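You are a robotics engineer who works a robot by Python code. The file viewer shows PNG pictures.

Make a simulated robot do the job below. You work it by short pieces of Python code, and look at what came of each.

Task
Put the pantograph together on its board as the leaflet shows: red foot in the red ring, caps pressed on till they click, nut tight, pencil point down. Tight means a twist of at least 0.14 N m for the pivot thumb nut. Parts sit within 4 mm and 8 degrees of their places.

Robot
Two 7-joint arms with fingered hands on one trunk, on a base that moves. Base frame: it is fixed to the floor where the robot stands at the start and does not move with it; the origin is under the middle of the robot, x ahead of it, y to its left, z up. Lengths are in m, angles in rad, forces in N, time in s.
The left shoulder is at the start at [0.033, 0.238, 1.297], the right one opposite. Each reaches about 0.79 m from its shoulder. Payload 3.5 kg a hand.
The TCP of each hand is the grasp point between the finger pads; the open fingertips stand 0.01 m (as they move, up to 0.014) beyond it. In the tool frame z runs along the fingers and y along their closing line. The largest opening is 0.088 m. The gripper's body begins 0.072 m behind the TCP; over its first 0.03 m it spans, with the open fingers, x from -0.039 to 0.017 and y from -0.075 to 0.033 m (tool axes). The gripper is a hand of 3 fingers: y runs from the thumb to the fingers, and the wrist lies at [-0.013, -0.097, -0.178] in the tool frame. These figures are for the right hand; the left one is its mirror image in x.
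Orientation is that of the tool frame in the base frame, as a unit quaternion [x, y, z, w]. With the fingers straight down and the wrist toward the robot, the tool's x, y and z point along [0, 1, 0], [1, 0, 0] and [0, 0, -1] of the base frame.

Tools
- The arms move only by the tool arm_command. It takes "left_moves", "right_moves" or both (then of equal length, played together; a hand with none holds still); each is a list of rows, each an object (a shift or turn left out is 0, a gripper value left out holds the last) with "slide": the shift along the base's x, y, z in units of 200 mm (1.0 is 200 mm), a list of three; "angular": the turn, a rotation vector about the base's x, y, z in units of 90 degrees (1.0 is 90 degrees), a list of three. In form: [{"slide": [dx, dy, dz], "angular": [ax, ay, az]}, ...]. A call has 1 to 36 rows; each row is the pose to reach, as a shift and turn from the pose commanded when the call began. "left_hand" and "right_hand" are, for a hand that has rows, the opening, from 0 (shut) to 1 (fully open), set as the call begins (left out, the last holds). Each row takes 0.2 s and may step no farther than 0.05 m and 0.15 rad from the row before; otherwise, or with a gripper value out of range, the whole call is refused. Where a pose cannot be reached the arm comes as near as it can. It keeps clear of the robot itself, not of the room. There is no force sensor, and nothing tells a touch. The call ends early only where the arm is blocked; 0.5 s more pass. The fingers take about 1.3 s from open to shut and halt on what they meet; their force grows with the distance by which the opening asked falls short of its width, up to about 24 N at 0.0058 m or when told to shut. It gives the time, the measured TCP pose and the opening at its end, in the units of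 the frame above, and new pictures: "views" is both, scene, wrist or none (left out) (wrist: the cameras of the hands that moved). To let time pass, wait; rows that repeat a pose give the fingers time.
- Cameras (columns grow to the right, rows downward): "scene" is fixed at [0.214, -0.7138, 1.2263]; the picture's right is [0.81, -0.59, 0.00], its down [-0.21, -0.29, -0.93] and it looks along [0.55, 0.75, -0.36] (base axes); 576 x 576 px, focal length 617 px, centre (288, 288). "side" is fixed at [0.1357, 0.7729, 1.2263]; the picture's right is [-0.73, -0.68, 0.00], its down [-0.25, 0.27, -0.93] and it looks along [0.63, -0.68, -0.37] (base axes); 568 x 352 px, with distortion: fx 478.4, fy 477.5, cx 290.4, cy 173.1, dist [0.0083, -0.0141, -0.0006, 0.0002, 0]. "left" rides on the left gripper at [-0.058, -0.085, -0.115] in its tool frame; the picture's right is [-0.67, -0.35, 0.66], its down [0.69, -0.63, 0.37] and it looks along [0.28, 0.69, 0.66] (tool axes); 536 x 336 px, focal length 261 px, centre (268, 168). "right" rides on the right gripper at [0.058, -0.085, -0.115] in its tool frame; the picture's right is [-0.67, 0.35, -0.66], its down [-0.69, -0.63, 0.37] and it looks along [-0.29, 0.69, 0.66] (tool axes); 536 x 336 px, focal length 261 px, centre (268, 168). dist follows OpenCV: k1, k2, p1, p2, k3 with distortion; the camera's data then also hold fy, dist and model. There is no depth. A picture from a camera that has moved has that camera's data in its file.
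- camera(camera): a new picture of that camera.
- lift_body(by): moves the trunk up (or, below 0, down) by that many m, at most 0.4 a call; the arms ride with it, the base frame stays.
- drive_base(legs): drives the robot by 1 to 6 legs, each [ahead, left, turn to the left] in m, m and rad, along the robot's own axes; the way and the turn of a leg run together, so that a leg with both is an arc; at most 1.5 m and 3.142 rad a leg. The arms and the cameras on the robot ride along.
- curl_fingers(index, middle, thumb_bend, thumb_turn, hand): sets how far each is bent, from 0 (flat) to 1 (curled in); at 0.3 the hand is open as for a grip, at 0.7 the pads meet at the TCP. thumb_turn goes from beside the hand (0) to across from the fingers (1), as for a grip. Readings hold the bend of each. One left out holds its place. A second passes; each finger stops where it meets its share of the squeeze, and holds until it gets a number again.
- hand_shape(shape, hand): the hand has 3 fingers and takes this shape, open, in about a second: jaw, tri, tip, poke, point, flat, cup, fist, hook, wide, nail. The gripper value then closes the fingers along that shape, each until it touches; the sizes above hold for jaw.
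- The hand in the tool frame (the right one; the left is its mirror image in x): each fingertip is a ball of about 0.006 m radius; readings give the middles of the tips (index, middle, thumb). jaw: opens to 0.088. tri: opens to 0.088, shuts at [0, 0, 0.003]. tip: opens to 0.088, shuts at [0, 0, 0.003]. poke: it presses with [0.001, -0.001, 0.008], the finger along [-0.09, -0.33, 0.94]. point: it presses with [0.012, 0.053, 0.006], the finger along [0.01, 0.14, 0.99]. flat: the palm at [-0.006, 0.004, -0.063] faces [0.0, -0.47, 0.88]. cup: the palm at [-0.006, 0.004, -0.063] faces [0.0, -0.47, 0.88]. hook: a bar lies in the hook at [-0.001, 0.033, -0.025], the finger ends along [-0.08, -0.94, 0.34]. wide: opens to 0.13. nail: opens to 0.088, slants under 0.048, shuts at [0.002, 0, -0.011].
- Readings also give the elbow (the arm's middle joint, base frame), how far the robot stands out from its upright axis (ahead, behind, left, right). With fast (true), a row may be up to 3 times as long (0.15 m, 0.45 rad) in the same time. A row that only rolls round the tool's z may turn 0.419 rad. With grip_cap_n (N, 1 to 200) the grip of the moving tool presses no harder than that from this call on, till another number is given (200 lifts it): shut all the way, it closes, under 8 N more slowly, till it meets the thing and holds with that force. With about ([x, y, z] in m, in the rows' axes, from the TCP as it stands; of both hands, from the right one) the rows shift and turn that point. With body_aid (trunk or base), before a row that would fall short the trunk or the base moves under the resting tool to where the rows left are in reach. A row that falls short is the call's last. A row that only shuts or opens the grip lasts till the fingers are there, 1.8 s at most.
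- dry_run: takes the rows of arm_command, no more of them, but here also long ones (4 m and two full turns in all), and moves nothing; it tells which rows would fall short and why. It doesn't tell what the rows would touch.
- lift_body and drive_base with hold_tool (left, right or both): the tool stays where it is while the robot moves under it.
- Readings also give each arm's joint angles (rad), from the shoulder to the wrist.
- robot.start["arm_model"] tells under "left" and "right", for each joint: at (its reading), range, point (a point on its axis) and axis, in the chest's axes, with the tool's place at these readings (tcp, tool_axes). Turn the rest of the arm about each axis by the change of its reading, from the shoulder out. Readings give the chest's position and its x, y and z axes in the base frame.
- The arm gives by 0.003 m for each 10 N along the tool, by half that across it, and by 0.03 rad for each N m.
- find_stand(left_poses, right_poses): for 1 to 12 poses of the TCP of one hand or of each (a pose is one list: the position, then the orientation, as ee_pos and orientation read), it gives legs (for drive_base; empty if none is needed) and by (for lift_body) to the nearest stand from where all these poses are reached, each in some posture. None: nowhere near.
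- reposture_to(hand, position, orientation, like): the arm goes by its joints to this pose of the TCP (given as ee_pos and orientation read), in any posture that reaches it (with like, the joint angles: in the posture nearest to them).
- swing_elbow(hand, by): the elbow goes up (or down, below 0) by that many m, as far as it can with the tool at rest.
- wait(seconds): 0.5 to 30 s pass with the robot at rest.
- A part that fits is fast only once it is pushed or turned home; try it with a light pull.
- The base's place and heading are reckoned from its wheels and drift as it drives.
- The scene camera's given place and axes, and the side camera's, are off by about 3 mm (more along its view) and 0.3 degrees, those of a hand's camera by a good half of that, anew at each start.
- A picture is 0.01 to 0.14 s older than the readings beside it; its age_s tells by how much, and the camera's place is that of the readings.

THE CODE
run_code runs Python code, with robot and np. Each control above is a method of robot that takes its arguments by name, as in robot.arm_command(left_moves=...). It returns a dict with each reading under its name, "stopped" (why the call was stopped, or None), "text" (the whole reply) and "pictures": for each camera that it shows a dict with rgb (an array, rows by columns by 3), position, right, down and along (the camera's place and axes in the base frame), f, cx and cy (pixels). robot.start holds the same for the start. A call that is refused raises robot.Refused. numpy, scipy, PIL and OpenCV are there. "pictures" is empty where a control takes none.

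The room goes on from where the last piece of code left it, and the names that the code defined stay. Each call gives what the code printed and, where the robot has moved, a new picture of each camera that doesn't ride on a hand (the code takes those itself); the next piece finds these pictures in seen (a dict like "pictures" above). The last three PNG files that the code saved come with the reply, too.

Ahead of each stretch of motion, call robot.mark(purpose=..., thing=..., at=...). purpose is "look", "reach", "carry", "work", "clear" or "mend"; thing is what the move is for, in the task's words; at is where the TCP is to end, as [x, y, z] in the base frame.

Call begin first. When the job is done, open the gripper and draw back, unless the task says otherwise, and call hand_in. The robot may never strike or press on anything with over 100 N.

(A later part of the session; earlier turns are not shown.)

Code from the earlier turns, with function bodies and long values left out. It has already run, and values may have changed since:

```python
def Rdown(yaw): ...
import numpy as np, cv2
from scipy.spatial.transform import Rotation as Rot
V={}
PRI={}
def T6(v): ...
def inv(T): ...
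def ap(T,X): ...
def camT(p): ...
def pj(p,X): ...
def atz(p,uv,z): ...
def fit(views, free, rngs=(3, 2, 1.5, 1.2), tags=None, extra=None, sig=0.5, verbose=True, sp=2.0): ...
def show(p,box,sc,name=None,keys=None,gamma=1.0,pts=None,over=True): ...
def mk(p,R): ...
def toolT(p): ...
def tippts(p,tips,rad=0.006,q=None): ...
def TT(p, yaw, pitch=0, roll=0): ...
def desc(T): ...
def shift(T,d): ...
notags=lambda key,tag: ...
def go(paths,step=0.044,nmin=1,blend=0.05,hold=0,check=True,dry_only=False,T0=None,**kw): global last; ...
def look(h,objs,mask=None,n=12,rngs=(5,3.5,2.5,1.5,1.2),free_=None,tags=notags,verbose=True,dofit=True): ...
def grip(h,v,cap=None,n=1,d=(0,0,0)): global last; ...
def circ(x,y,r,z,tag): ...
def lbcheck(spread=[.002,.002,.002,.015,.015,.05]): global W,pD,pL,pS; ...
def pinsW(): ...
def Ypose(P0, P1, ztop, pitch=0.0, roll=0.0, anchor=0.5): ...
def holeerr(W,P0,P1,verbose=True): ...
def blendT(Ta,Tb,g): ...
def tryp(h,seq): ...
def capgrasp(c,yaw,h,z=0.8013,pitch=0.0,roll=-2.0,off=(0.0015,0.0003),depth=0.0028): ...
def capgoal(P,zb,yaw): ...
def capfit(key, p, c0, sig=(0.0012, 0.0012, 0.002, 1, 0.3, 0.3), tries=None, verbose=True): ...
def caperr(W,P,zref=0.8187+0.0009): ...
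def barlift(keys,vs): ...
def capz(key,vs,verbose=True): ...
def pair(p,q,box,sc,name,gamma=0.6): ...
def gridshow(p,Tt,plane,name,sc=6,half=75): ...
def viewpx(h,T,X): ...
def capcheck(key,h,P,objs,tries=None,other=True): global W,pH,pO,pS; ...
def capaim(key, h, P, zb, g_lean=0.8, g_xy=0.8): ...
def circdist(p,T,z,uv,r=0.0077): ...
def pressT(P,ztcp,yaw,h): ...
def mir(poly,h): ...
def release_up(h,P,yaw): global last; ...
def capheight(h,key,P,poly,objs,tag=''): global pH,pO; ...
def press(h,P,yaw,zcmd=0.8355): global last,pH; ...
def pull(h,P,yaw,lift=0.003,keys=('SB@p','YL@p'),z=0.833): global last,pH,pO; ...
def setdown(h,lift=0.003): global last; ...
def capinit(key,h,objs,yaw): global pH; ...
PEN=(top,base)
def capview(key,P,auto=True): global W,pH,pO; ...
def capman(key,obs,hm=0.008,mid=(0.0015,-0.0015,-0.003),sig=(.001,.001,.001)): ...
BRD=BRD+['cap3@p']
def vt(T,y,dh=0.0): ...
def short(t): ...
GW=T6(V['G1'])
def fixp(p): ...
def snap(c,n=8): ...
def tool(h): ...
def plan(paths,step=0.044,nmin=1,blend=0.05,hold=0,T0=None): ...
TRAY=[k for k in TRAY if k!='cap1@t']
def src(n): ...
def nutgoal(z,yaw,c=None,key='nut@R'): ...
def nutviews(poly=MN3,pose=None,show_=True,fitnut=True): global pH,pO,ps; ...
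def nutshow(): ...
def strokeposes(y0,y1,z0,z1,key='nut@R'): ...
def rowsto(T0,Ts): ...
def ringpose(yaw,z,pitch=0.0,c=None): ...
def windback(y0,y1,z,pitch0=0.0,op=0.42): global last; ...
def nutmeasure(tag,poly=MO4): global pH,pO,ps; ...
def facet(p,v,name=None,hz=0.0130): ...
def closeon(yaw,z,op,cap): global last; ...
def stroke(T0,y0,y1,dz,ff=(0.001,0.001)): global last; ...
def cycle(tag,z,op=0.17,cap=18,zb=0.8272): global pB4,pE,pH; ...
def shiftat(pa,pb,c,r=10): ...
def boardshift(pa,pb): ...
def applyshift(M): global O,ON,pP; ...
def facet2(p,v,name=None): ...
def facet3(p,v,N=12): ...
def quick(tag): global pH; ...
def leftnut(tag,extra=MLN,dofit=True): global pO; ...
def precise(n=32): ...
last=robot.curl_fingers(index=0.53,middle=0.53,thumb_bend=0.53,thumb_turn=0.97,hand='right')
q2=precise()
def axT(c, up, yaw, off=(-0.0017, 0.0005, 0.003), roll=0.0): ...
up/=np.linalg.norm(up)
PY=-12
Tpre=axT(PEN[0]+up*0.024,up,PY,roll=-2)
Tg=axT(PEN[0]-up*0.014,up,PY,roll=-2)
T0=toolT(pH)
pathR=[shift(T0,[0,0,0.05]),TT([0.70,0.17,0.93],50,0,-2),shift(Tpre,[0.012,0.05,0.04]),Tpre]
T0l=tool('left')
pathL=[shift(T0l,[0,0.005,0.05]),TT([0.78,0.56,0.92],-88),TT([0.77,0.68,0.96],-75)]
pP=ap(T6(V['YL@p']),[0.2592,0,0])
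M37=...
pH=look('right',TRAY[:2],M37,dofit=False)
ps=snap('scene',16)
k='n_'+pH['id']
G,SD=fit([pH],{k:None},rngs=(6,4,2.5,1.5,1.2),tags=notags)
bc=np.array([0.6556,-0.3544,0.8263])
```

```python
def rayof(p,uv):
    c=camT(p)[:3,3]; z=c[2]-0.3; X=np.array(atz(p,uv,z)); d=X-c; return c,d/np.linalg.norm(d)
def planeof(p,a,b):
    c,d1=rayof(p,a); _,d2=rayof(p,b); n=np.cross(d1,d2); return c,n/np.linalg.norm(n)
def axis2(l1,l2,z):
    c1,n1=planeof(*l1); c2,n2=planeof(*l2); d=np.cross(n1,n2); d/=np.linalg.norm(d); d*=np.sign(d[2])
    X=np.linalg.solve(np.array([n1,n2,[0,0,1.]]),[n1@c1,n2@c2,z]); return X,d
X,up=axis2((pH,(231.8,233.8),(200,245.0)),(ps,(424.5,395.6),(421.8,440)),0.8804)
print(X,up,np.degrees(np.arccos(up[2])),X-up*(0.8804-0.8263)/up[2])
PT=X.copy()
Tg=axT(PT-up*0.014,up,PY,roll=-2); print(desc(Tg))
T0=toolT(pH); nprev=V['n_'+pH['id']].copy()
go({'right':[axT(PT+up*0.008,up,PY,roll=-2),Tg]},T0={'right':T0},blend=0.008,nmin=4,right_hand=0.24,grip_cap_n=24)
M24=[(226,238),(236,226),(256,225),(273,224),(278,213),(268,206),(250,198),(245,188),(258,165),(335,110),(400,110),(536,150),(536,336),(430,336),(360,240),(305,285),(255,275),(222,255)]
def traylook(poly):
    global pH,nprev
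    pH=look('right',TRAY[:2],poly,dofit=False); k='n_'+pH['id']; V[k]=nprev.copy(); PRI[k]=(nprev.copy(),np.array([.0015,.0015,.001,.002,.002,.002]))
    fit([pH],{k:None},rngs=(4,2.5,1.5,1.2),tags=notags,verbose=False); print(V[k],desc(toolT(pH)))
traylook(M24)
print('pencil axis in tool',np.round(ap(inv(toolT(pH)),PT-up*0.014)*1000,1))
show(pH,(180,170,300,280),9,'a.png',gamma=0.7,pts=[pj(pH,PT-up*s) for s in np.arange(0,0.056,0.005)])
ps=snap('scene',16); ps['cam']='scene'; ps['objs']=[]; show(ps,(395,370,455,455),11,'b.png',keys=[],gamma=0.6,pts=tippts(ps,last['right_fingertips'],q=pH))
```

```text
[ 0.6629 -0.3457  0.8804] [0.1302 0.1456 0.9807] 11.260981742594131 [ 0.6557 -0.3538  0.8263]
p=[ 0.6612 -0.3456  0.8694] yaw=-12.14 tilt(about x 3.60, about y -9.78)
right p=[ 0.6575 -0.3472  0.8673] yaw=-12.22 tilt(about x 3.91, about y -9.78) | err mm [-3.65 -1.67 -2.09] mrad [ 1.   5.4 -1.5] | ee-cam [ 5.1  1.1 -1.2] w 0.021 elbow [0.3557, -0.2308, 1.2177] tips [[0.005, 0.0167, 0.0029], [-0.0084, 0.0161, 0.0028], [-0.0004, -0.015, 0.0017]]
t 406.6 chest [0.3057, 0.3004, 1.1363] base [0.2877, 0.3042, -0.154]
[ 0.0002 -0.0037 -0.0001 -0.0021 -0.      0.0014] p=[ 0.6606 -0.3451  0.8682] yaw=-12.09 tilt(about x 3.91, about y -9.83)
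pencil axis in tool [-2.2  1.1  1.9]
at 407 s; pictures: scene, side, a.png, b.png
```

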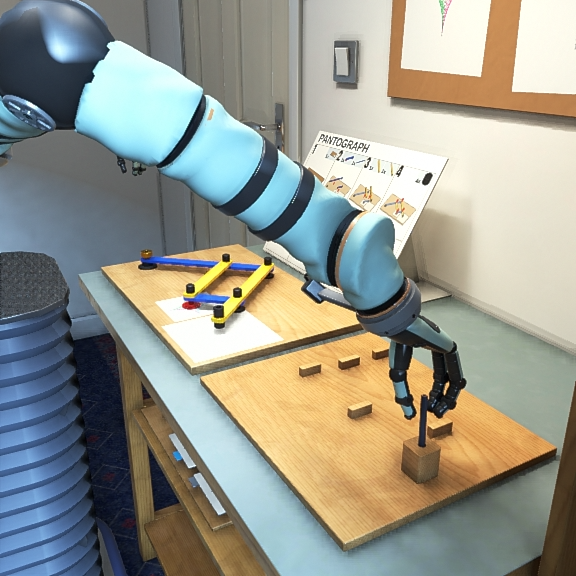

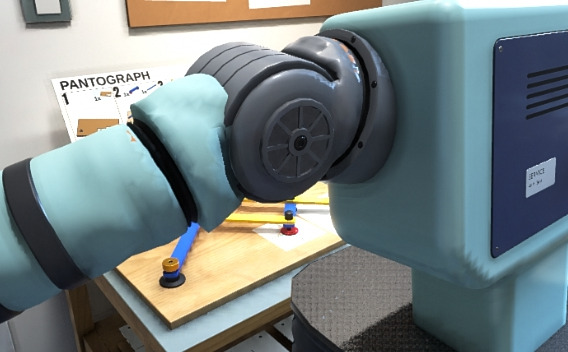

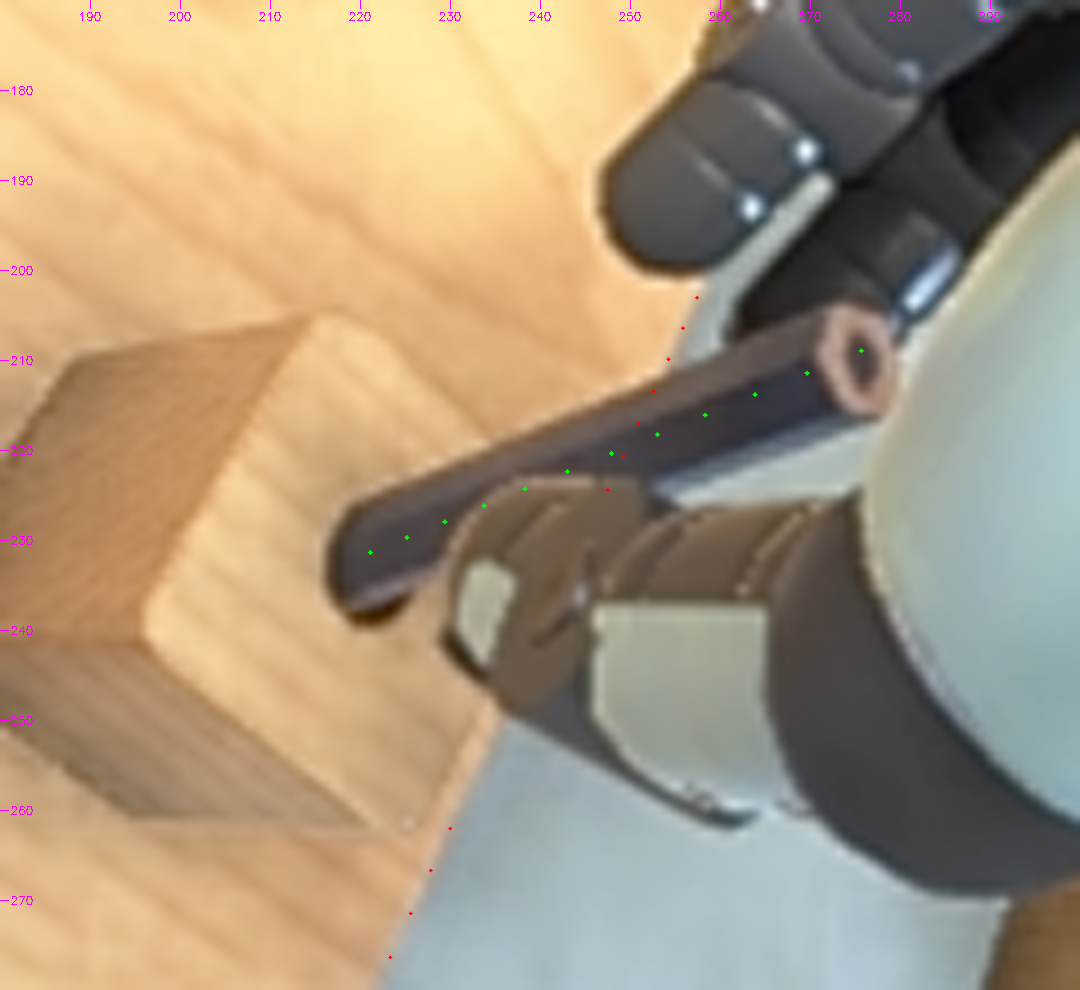

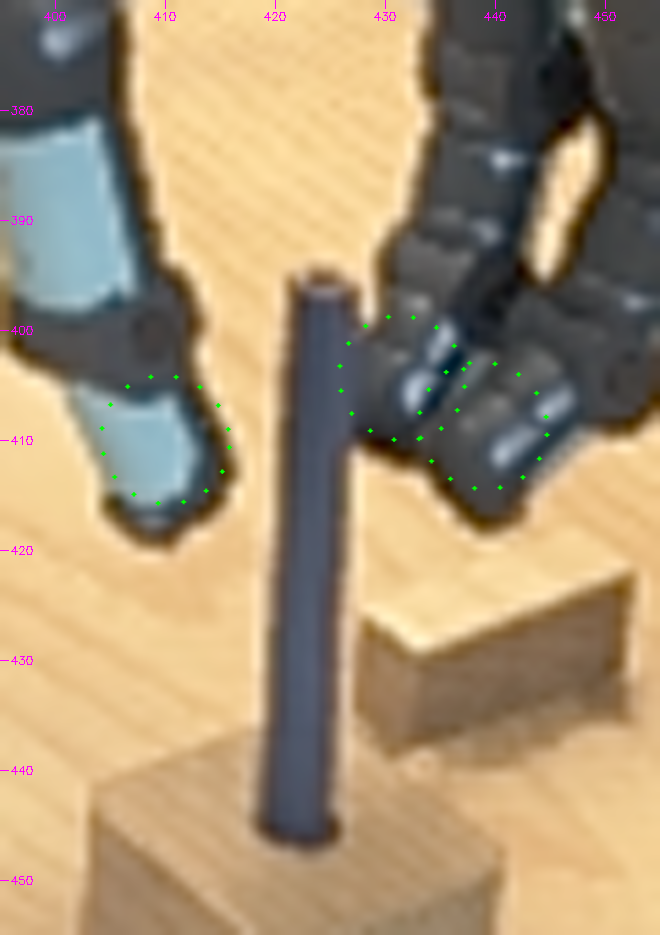

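```python
grip('right',0.02,cap=6,n=4)
MP=[(230,226),(238,212),(256,210),(262,216),(276,216),(282,205),(268,200),(255,205),(243,205),(240,194),(258,165),(335,110),(400,110),(536,150),(536,336),(430,336),(360,240),(305,285),(255,265),(228,245)]
pP0=pH; traylook(MP)
show(pH,(180,170,300,280),9,'a.png',gamma=0.7,pts=[pj(pH,PT-up*s) for s in np.arange(0,0.056,0.005)])
ps=snap('scene',16); ps['cam']='scene'; ps['objs']=[]; show(ps,(395,370,455,455),11,'b.png',keys=[],gamma=0.6,pts=[pj(ps,PT-up*s) for s in np.arange(0,0.056,0.005)])
```

```text
grip right 0.005 [[0.0046, 0.0042, 0.0017], [-0.0093, 0.0061, 0.0032], [0.0, -0.0072, 0.001]] None t 408.7
[ 0.0003 -0.0037 -0.0001 -0.0019 -0.      0.0013] p=[ 0.6606 -0.3451  0.8684] yaw=-12.10 tilt(about x 3.89, about y -9.83)
at 409 s; pictures: scene, side, a.png, b.png
```

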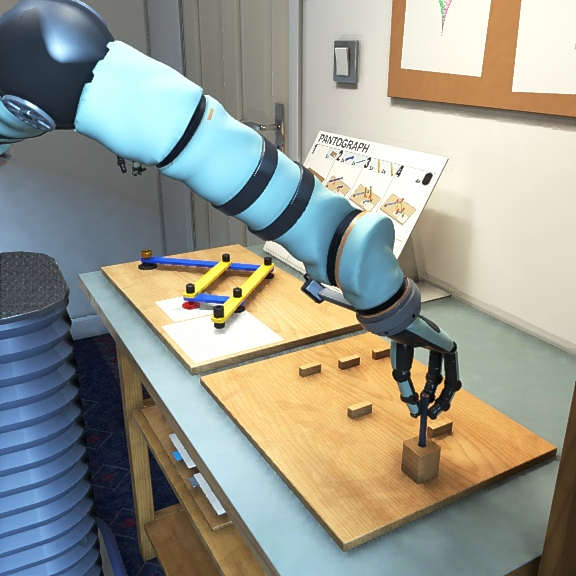

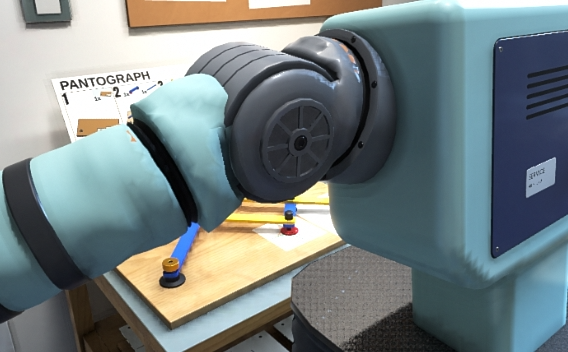

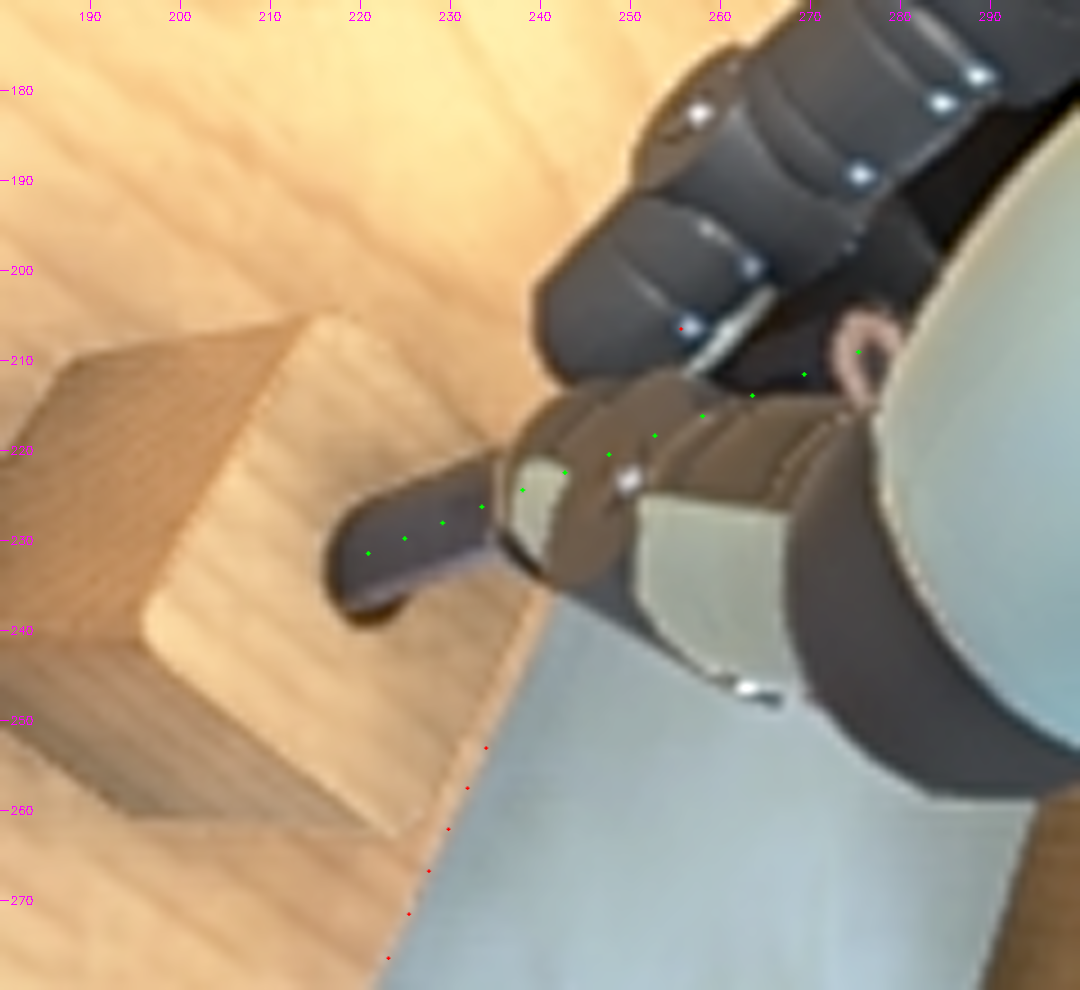

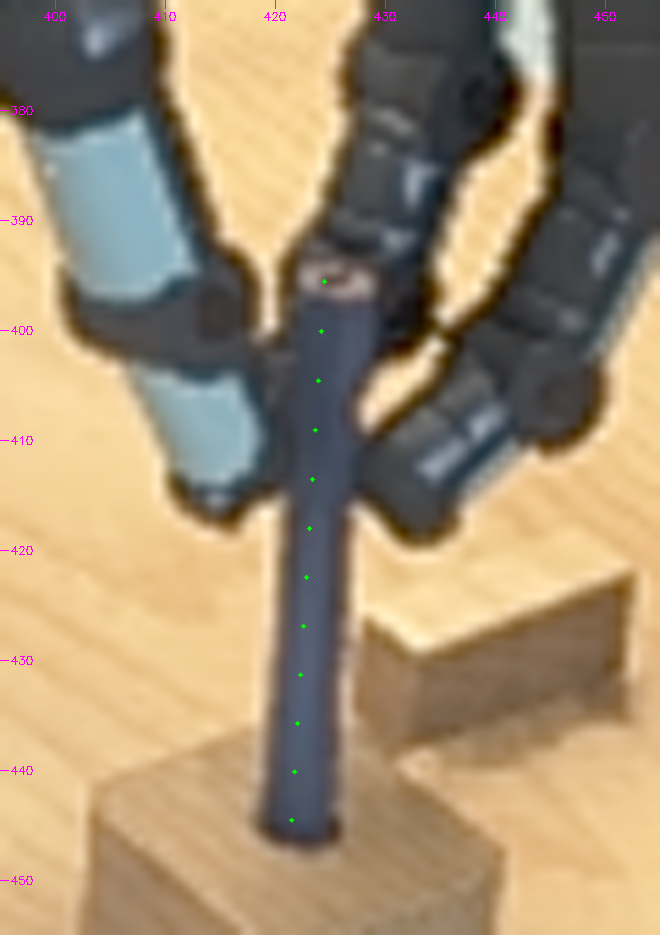

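```python
robot.mark(purpose='carry',thing='pencil',at=[float(pP[0]),float(pP[1]),0.868])
upb=inv(GW)[:3,:3]@up
last=robot.arm_command(right_moves=[{'slide':[float(x) for x in upb*s/0.2]} for s in (0.004,0.012,0.024,0.038,0.05)]); print(last['stopped'],last['right_grip_width'],last['right_fingertips'],last['time'])
traylook(MP)
show(pH,(160,190,300,290),8,'a.png',gamma=0.7)
ps=snap('scene',16); ps['cam']='scene'; ps['objs']=[]; show(ps,(400,335,455,455),9,'b.png',keys=[],gamma=0.7)
```

```text
None 0.0032 [[0.0047, 0.0044, 0.0018], [-0.0093, 0.0061, 0.0032], [0.0007, -0.0066, 0.0026]] 410.1
[-0.0004 -0.0032 -0.0001 -0.0032  0.0007  0.0014] p=[ 0.6653 -0.3384  0.9184] yaw=-12.20 tilt(about x 3.87, about y -9.85)
at 410 s; pictures: scene, side, a.png, b.png
```

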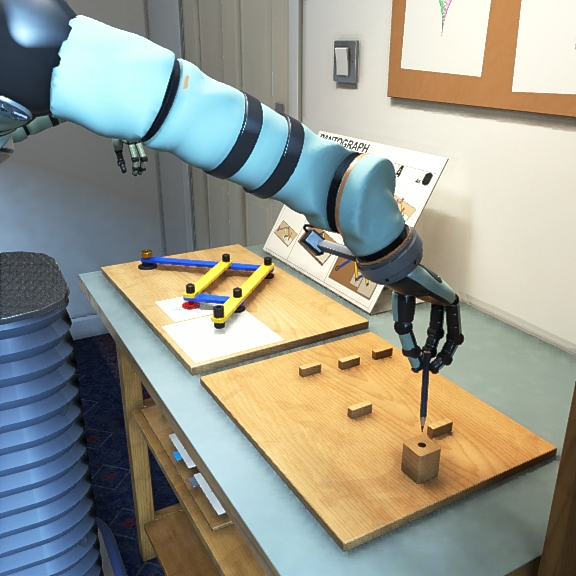

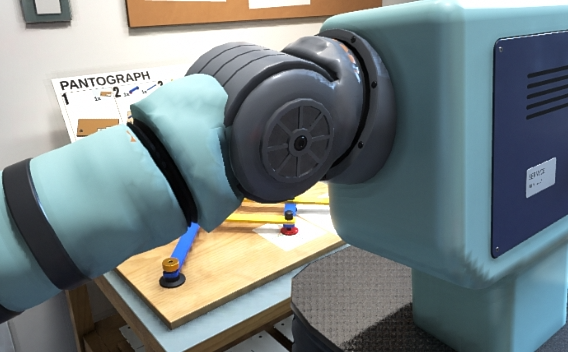

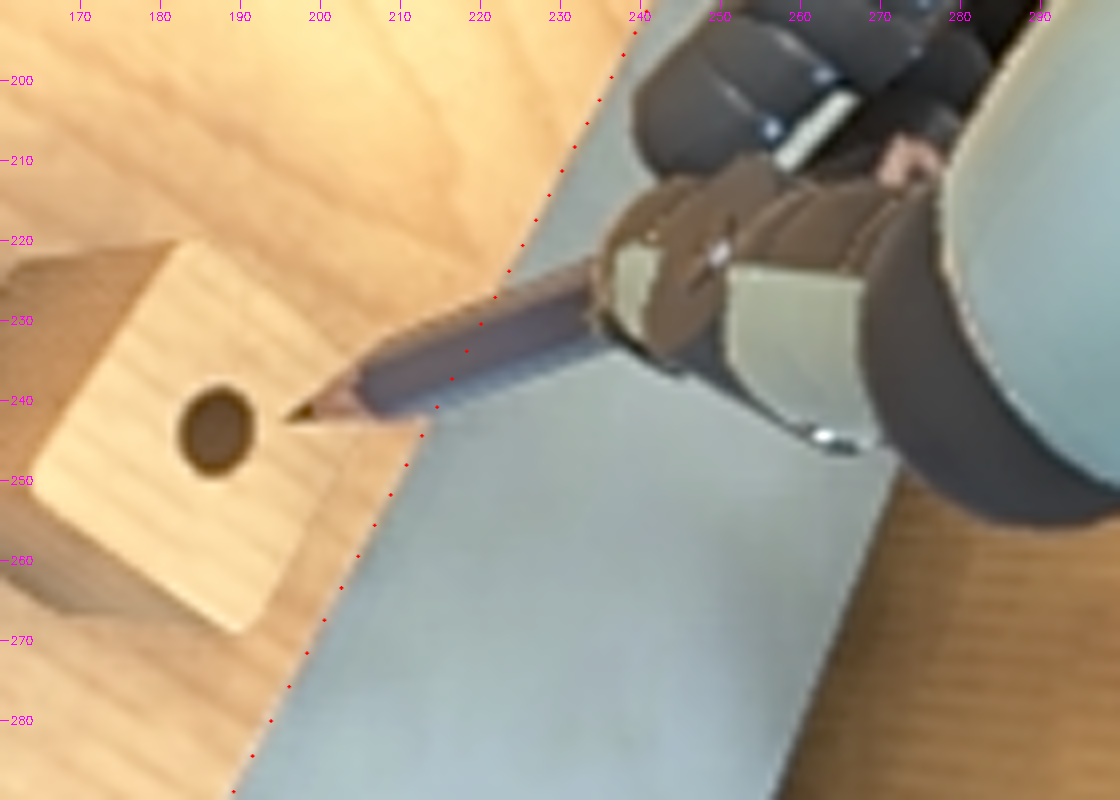

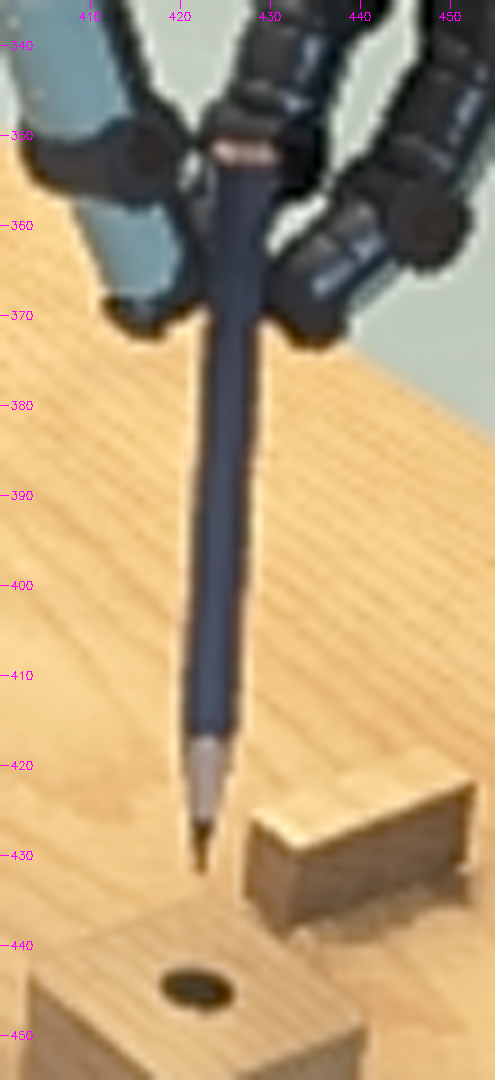

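```python
def tri2(o1,o2):
    A=np.zeros((3,3)); b=np.zeros(3)
    for (p,uv),w in ((o1,1.0),(o2,0.35)):
        c,d=rayof(p,uv); M=(np.eye(3)-np.outer(d,d))*w; A+=M; b+=M@c
    X=np.linalg.solve(A,b); print('resid px',np.round(pj(o1[0],X)-o1[1],2),np.round(pj(o2[0],X)-o2[1],2)); return X
tipW=tri2((pH,(195.3,242.9)),(ps,(422.1,432.3))); topW=tri2((pH,(274.2,211.7)),(ps,(427.3,351.7)))
Ti=inv(toolT(pH)); tipH=ap(Ti,tipW); topH=ap(Ti,topW); LPEN=np.linalg.norm(tipW-topW)
print(tipW,topW,LPEN,np.round(tipH*1000,1),np.round(topH*1000,1))
def pengoal(tipw,yaw):
    a=(tipH-topH); a/=np.linalg.norm(a)      # pencil direction in tool frame
    R0=Rdown(yaw); w=R0@a; ax=np.cross(w,[0,0,-1.]); s=np.linalg.norm(ax); R=Rot.from_rotvec(ax/s*np.arcsin(s)).as_matrix()@R0
    return mk(np.array(tipw)-R@tipH,R)
IY=5
Th=pengoal([pP[0],pP[1],0.8347+0.010],IY); print(desc(Th))
T0=toolT(pH)
path=[shift(T0,[0,0.03,0.022]),shift(Th,[0.003,-0.06,0.02]),Th]
go({'right':path+[shift(Th,[0,0,-0.055])]},T0={'right':T0},blend=0.03,dry_only=True)
```

```text
resid px [ 0.3  -0.17] [-0.61  0.3 ]
resid px [ 0.14 -0.08] [-0.18  0.18]
[ 0.6552 -0.3527  0.8412] [ 0.6669 -0.3405  0.9286] 0.08901277628605214 [-2.5 -1.7 79.1] [-3.4  1.3 -9.9]
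p=[0.655  0.0819 0.9238] yaw=5.01 tilt(about x -1.94, about y -0.58)
14 every row is in reach
at 410 s; pictures: scene, side
```

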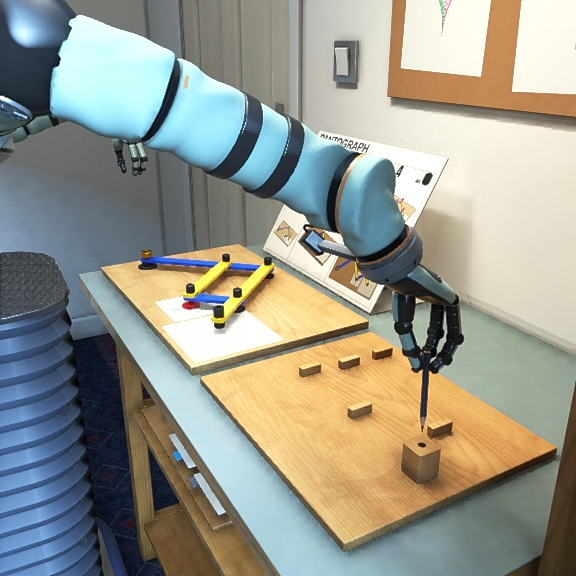

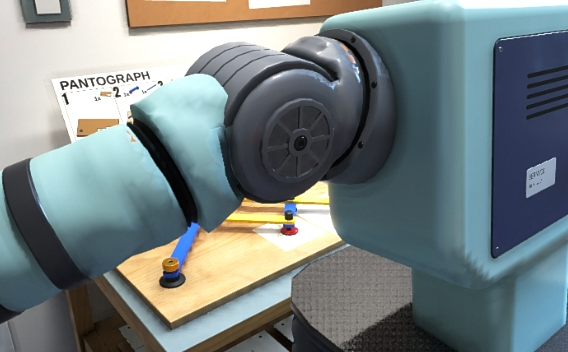

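```python
Th=pengoal([pP[0],pP[1],0.8347+0.012],IY)
path=[shift(T0,[0,0.03,0.022]),shift(Th,[0.003,-0.06,0.02]),Th]
go({'right':path},T0={'right':T0},blend=0.03,right_hand=0.0,grip_cap_n=9)
MPP=[(190,240),(204,230),(230,218),(238,210),(238,196),(258,165),(335,110),(400,110),(536,150),(536,336),(430,336),(360,240),(305,262),(262,250),(240,238),(212,246),(194,247)]
pH=look('right',BRD,MPP,tags=lambda k,t:t!='stud',rngs=(5,3.5,2.5,1.5,1.2))
Tt=toolT(pH); pts3=[ap(Tt,tipH),ap(Tt,topH),[pP[0],pP[1],0.8347]]
show(pH,(150,190,300,300),7,'a.png',gamma=0.7,pts=[pj(pH,x) for x in pts3])
ps=snap('scene',16); ps['cam']='scene'; ps['objs']=BRD; show(ps,(195,240,240,335),11,'b.png',gamma=0.7,pts=[pj(ps,x) for x in pts3])
show(pH,(0,0,536,336),2,'c.png',gamma=0.7)
```

```text
right p=[0.6529 0.0808 0.9244] yaw=4.60 tilt(about x -1.97, about y -0.26) | err mm [-2.17 -1.15 -1.4 ] mrad [ 5.6 -0.  -7. ] | ee-cam [ 2.8 -0.2 -1.5] w 0.0026 elbow [0.4253, -0.1488, 0.9387] tips [[0.0046, 0.0029, 0.003], [-0.0092, 0.0055, 0.0022], [0.0007, -0.0066, 0.0026]]
t 415.0 chest [0.3059, 0.302, 1.1375] base [0.2877, 0.3043, -0.154]
  right248 board@:236/0.18 SB@p:104/0.26 LB@p:40/0.08 YS@p:107/0.23 YL@p:210/0.28 cap0@p:43/0.18 cap2@p:64/0.36 cap3@p:67/0.28
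right248 n [ 0.0012  0.0015  0.0013 -0.0036 -0.001   0.0044] sd [0.0002 0.0001 0.0001 0.0004 0.0007 0.0005] p=[0.6539 0.0791 0.9239] yaw=4.92 tilt(about x -2.04, about y -0.29)
at 415 s; pictures: scene, side, a.png, b.png, c.png
```

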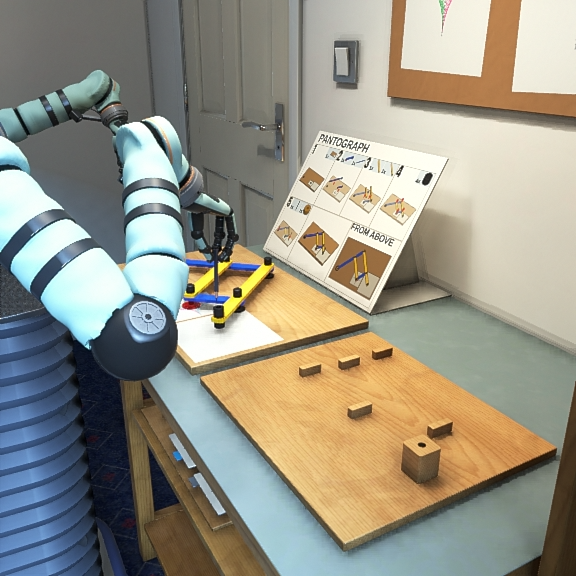

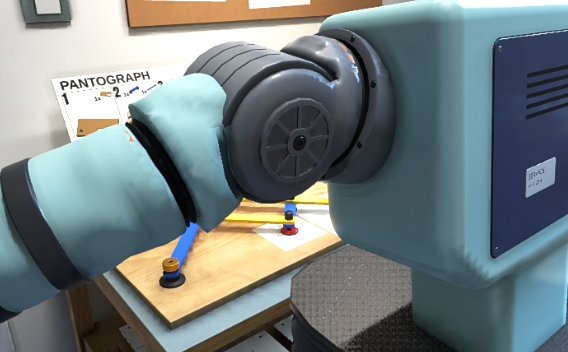

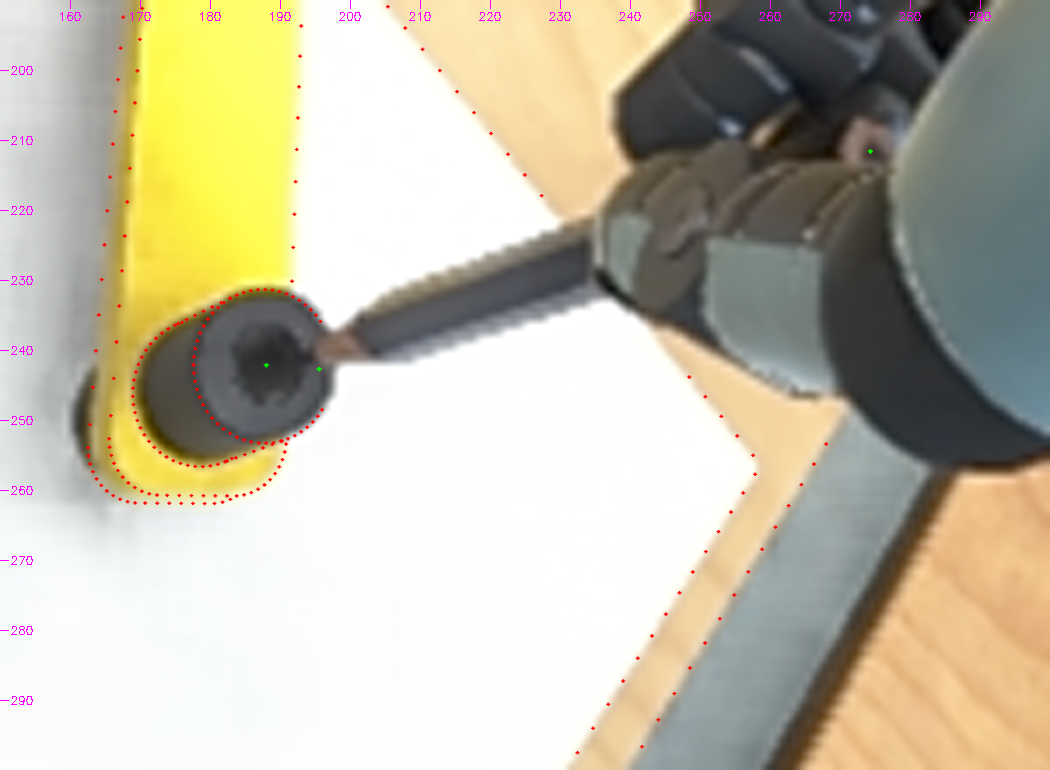

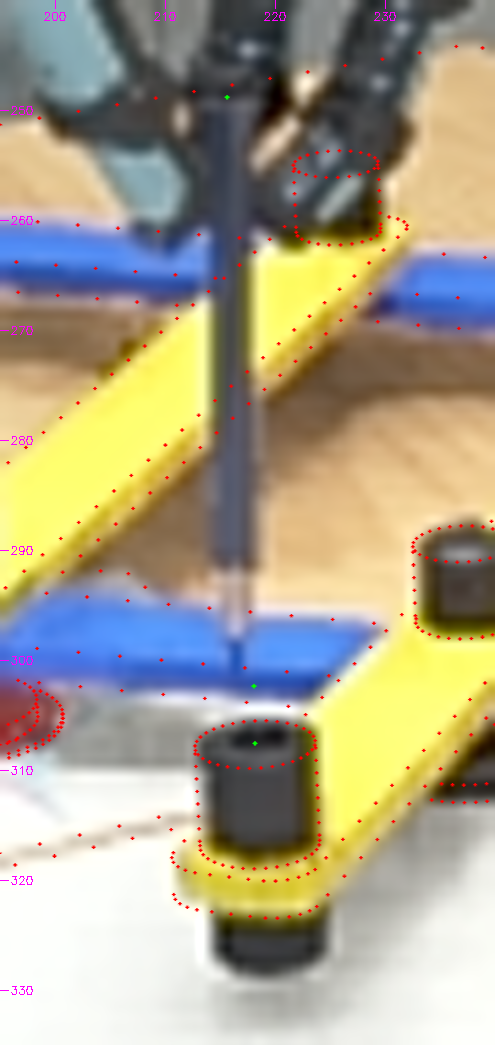

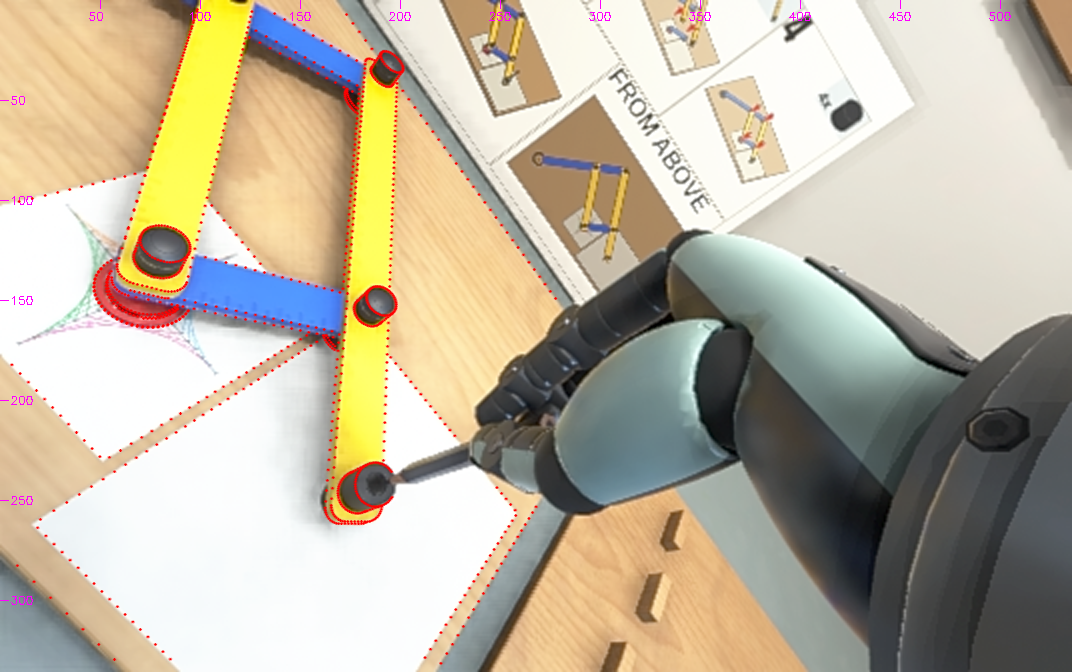

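```python
show(pH,(172,222,242,258),15,'a.png',gamma=0.55,keys=[],pts=[pj(pH,[pP[0],pP[1],0.8347])])
show(ps,(206,280,230,316),26,'b.png',gamma=0.7,keys=[],pts=[pj(ps,[pP[0],pP[1],0.8347])])
```

```text
at 415 s; pictures: a.png, b.png
```

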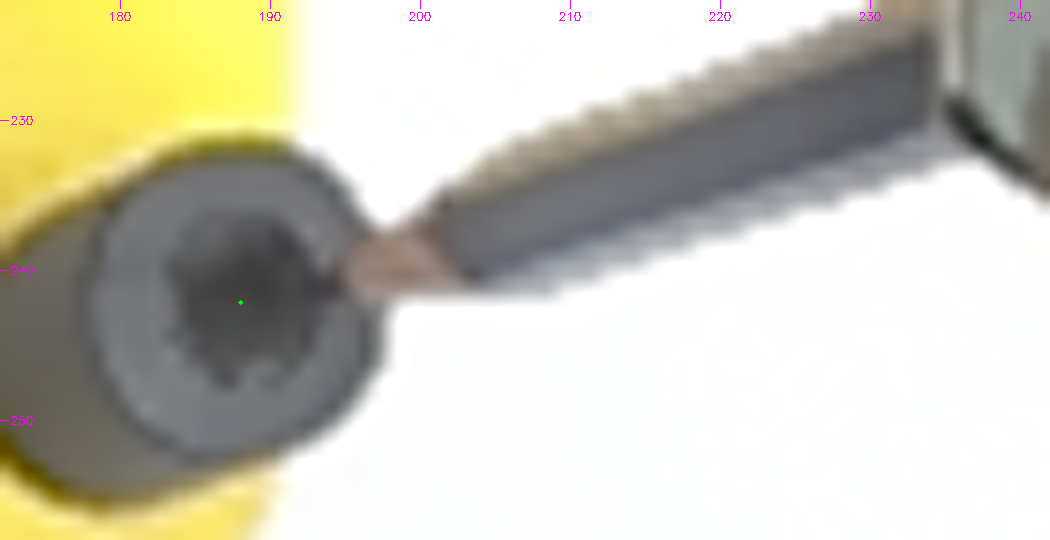

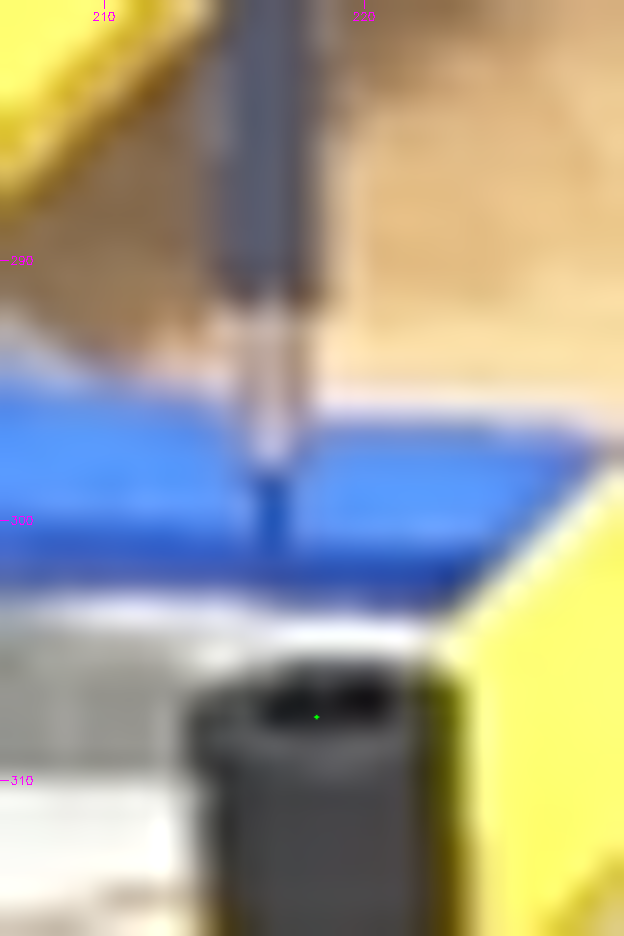

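```python
bore=tri2((pH,(188.2,242.0)),(ps,(218.5,307.3))); print('bore',bore,pP, atz(pH,(188.2,242.0),0.8347))
tipW=tri2((pH,(191.7,241.3)),(ps,(216.5,302.2)))
X,upn=axis2((pH,(191.7,241.3),(230,228.5)),(ps,(216.5,302.2),(216.0,266)),tipW[2]); print(tipW,X,upn,np.degrees(np.arccos(upn[2])))
topW=tri2((pH,(274.2,211.0)),(ps,(215.7,249.0))); print(topW,np.linalg.norm(topW-tipW),(topW-tipW)/np.linalg.norm(topW-tipW))
Ti=inv(toolT(pH)); print(np.round(ap(Ti,tipW)*1000,1),np.round(ap(Ti,topW)*1000,1),np.round(ap(Ti,X+upn*0.089)*1000,1))
```

```text
resid px [ 0.15 -0.1 ] [-0.2   0.13]
bore [0.6565 0.0787 0.8349] [0.6563 0.0787 0.8187] [0.6565 0.0787 0.8347]
resid px [-0.01  0.  ] [ 0.01 -0.01]
[0.6541 0.0793 0.8444] [0.6541 0.0793 0.8444] [ 0.0073 -0.0509  0.9987] 2.949235803641226
resid px [-0.1   0.07] [ 0.08 -0.1 ]
[0.6555 0.0759 0.9336] 0.08932339525553776 [ 0.0153 -0.0372  0.9992]
[ 0.6 -2.6 79.5] [-3.3  1.7 -9.7] [-4.4  0.8 -9.3]
at 415 s; pictures: none, as the robot has not moved
```

```python
tipH=ap(Ti,tipW); topH=0.5*(ap(Ti,topW)+ap(Ti,X+upn*0.089)); BO=np.array([0.6565,0.0787])
T0=toolT(pH); Ta=pengoal([BO[0],BO[1],0.840],IY); Tb_=pengoal([BO[0],BO[1],0.826],IY); print(desc(T0)); print(desc(Tb_))
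Ts=[blendT(T0,Ta,0.6),Ta,blendT(Ta,Tb_,0.45),Tb_]
last=robot.arm_command(right_moves=rowsto(T0,Ts)); print(last['stopped'],last['right_grip_width'],last['right_fingertips'],last['right_elbow'],last['time'])
def penview():
    global pH,ps,Tt
    pH=look('right',BRD,MPP,tags=lambda k,t:t!='stud',rngs=(4,2.5,1.5,1.2))
    Tt=toolT(pH); a,b=ap(Tt,tipH),ap(Tt,topH); print('tip by hand',np.round(a,4),'top',np.round(b,4))
    pts3=[a+(b-a)*s for s in np.linspace(0,1,10)]+[[BO[0],BO[1],0.8347]]
    show(pH,(170,200,290,265),9,'a.png',gamma=0.6,pts=[pj(pH,x) for x in pts3],keys=['YL@p'])
    ps=snap('scene',16); ps['cam']='scene'; ps['objs']=BRD; show(ps,(200,255,236,338),12,'b.png',gamma=0.7,pts=[pj(ps,x) for x in pts3],keys=[])
penview()
```

```text
p=[0.6539 0.0791 0.9239] yaw=4.92 tilt(about x -2.04, about y -0.29)
p=[0.6554 0.082  0.9054] yaw=5.06 tilt(about x -2.46, about y -2.86)
None 0.0026 [[0.0046, 0.0029, 0.003], [-0.0092, 0.0055, 0.0022], [0.0007, -0.0066, 0.0026]] [0.4254, -0.138, 0.9297] 416.1
  right249 board@:238/0.20 SB@p:119/0.26 LB@p:37/0.19 YS@p:96/0.27 YL@p:245/0.29 cap0@p:48/0.18 cap2@p:69/0.37 cap3@p:74/0.28
right249 n [-0.     -0.0005  0.0013 -0.0023 -0.0019  0.0028] sd [0.0002 0.0001 0.0001 0.0004 0.0007 0.0004] p=[0.6562 0.0838 0.9064] yaw=4.99 tilt(about x -2.52, about y -2.73)
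tip by hand [0.6574 0.0807 0.827 ] top [0.6573 0.0805 0.9161]
at 416 s; pictures: scene, side, a.png, b.png
```

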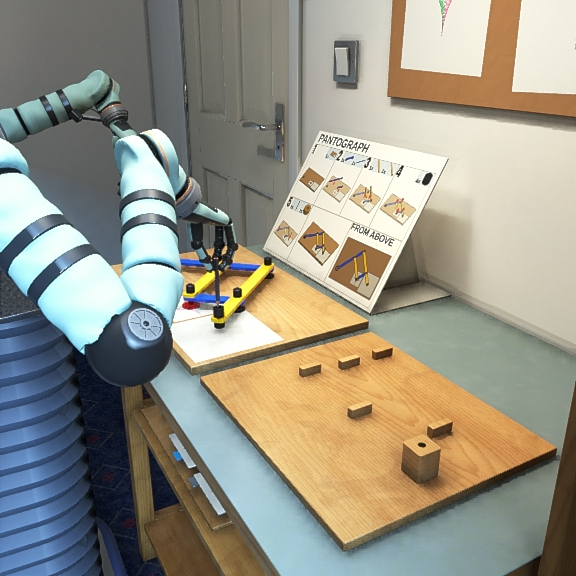

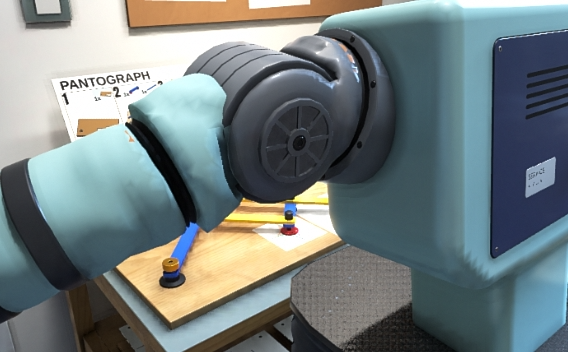

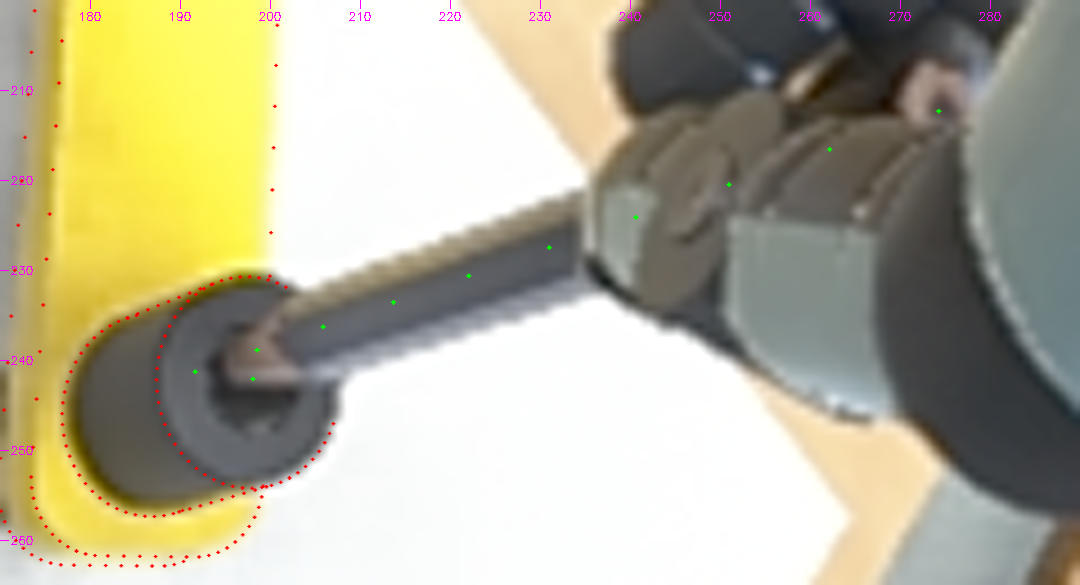

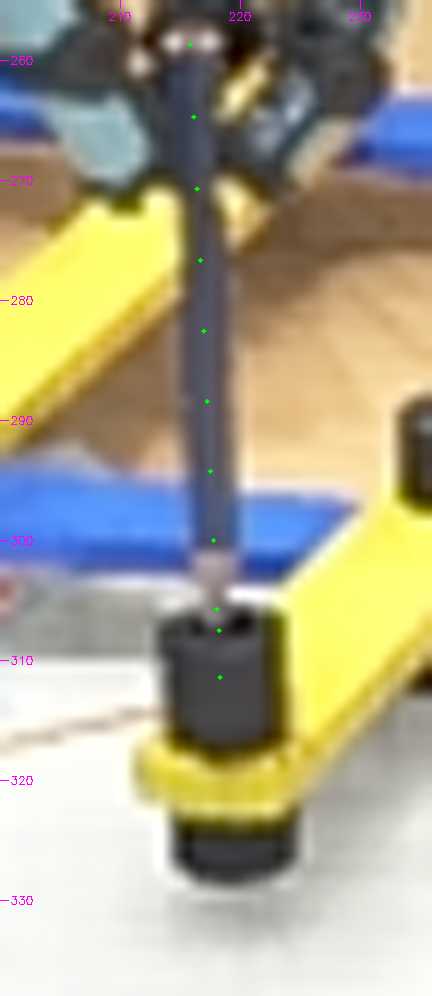

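```python
psA=ps
dx,dy=-0.0007,-0.0016
rows=[[dx,dy,-0.0005],[dx,dy,-0.003],[dx,dy,-0.007],[dx,dy,-0.012],[dx,dy,-0.017]]
last=robot.arm_command(right_moves=[{'slide':[x/0.2 for x in r]} for r in rows]); print(last['stopped'],last['right_grip_width'],last['right_fingertips'],last['time'])
penview()
for n,c in dict(Pbottom=(219,325),C=(237,297),B=(266,266)).items(): print(n,shiftat(psA,ps,c,7))
```

```text
None 0.0026 [[0.0046, 0.0029, 0.003], [-0.0092, 0.0055, 0.0022], [0.0007, -0.0066, 0.0026]] 417.5
  right250 board@:234/0.20 SB@p:128/0.28 LB@p:33/0.27 YS@p:85/0.29 YL@p:235/0.29 cap0@p:38/0.14 cap2@p:75/0.35 cap3@p:81/0.28
right250 n [ 0.0021  0.0001  0.0009 -0.0017 -0.0029  0.0015] sd [0.0002 0.0001 0.0001 0.0004 0.0006 0.0005] p=[0.6551 0.0804 0.889 ] yaw=4.90 tilt(about x -2.54, about y -2.72)
tip by hand [0.6563 0.0773 0.8096] top [0.6562 0.0771 0.8988]
Pbottom (array([0.02, 0.01], dtype=float32), 0.999)
C (array([-0.  , -0.01], dtype=float32), 1.0)
B (array([ 0.01, -0.01], dtype=float32), 1.0)
at 417 s; pictures: scene, side, a.png, b.png
```

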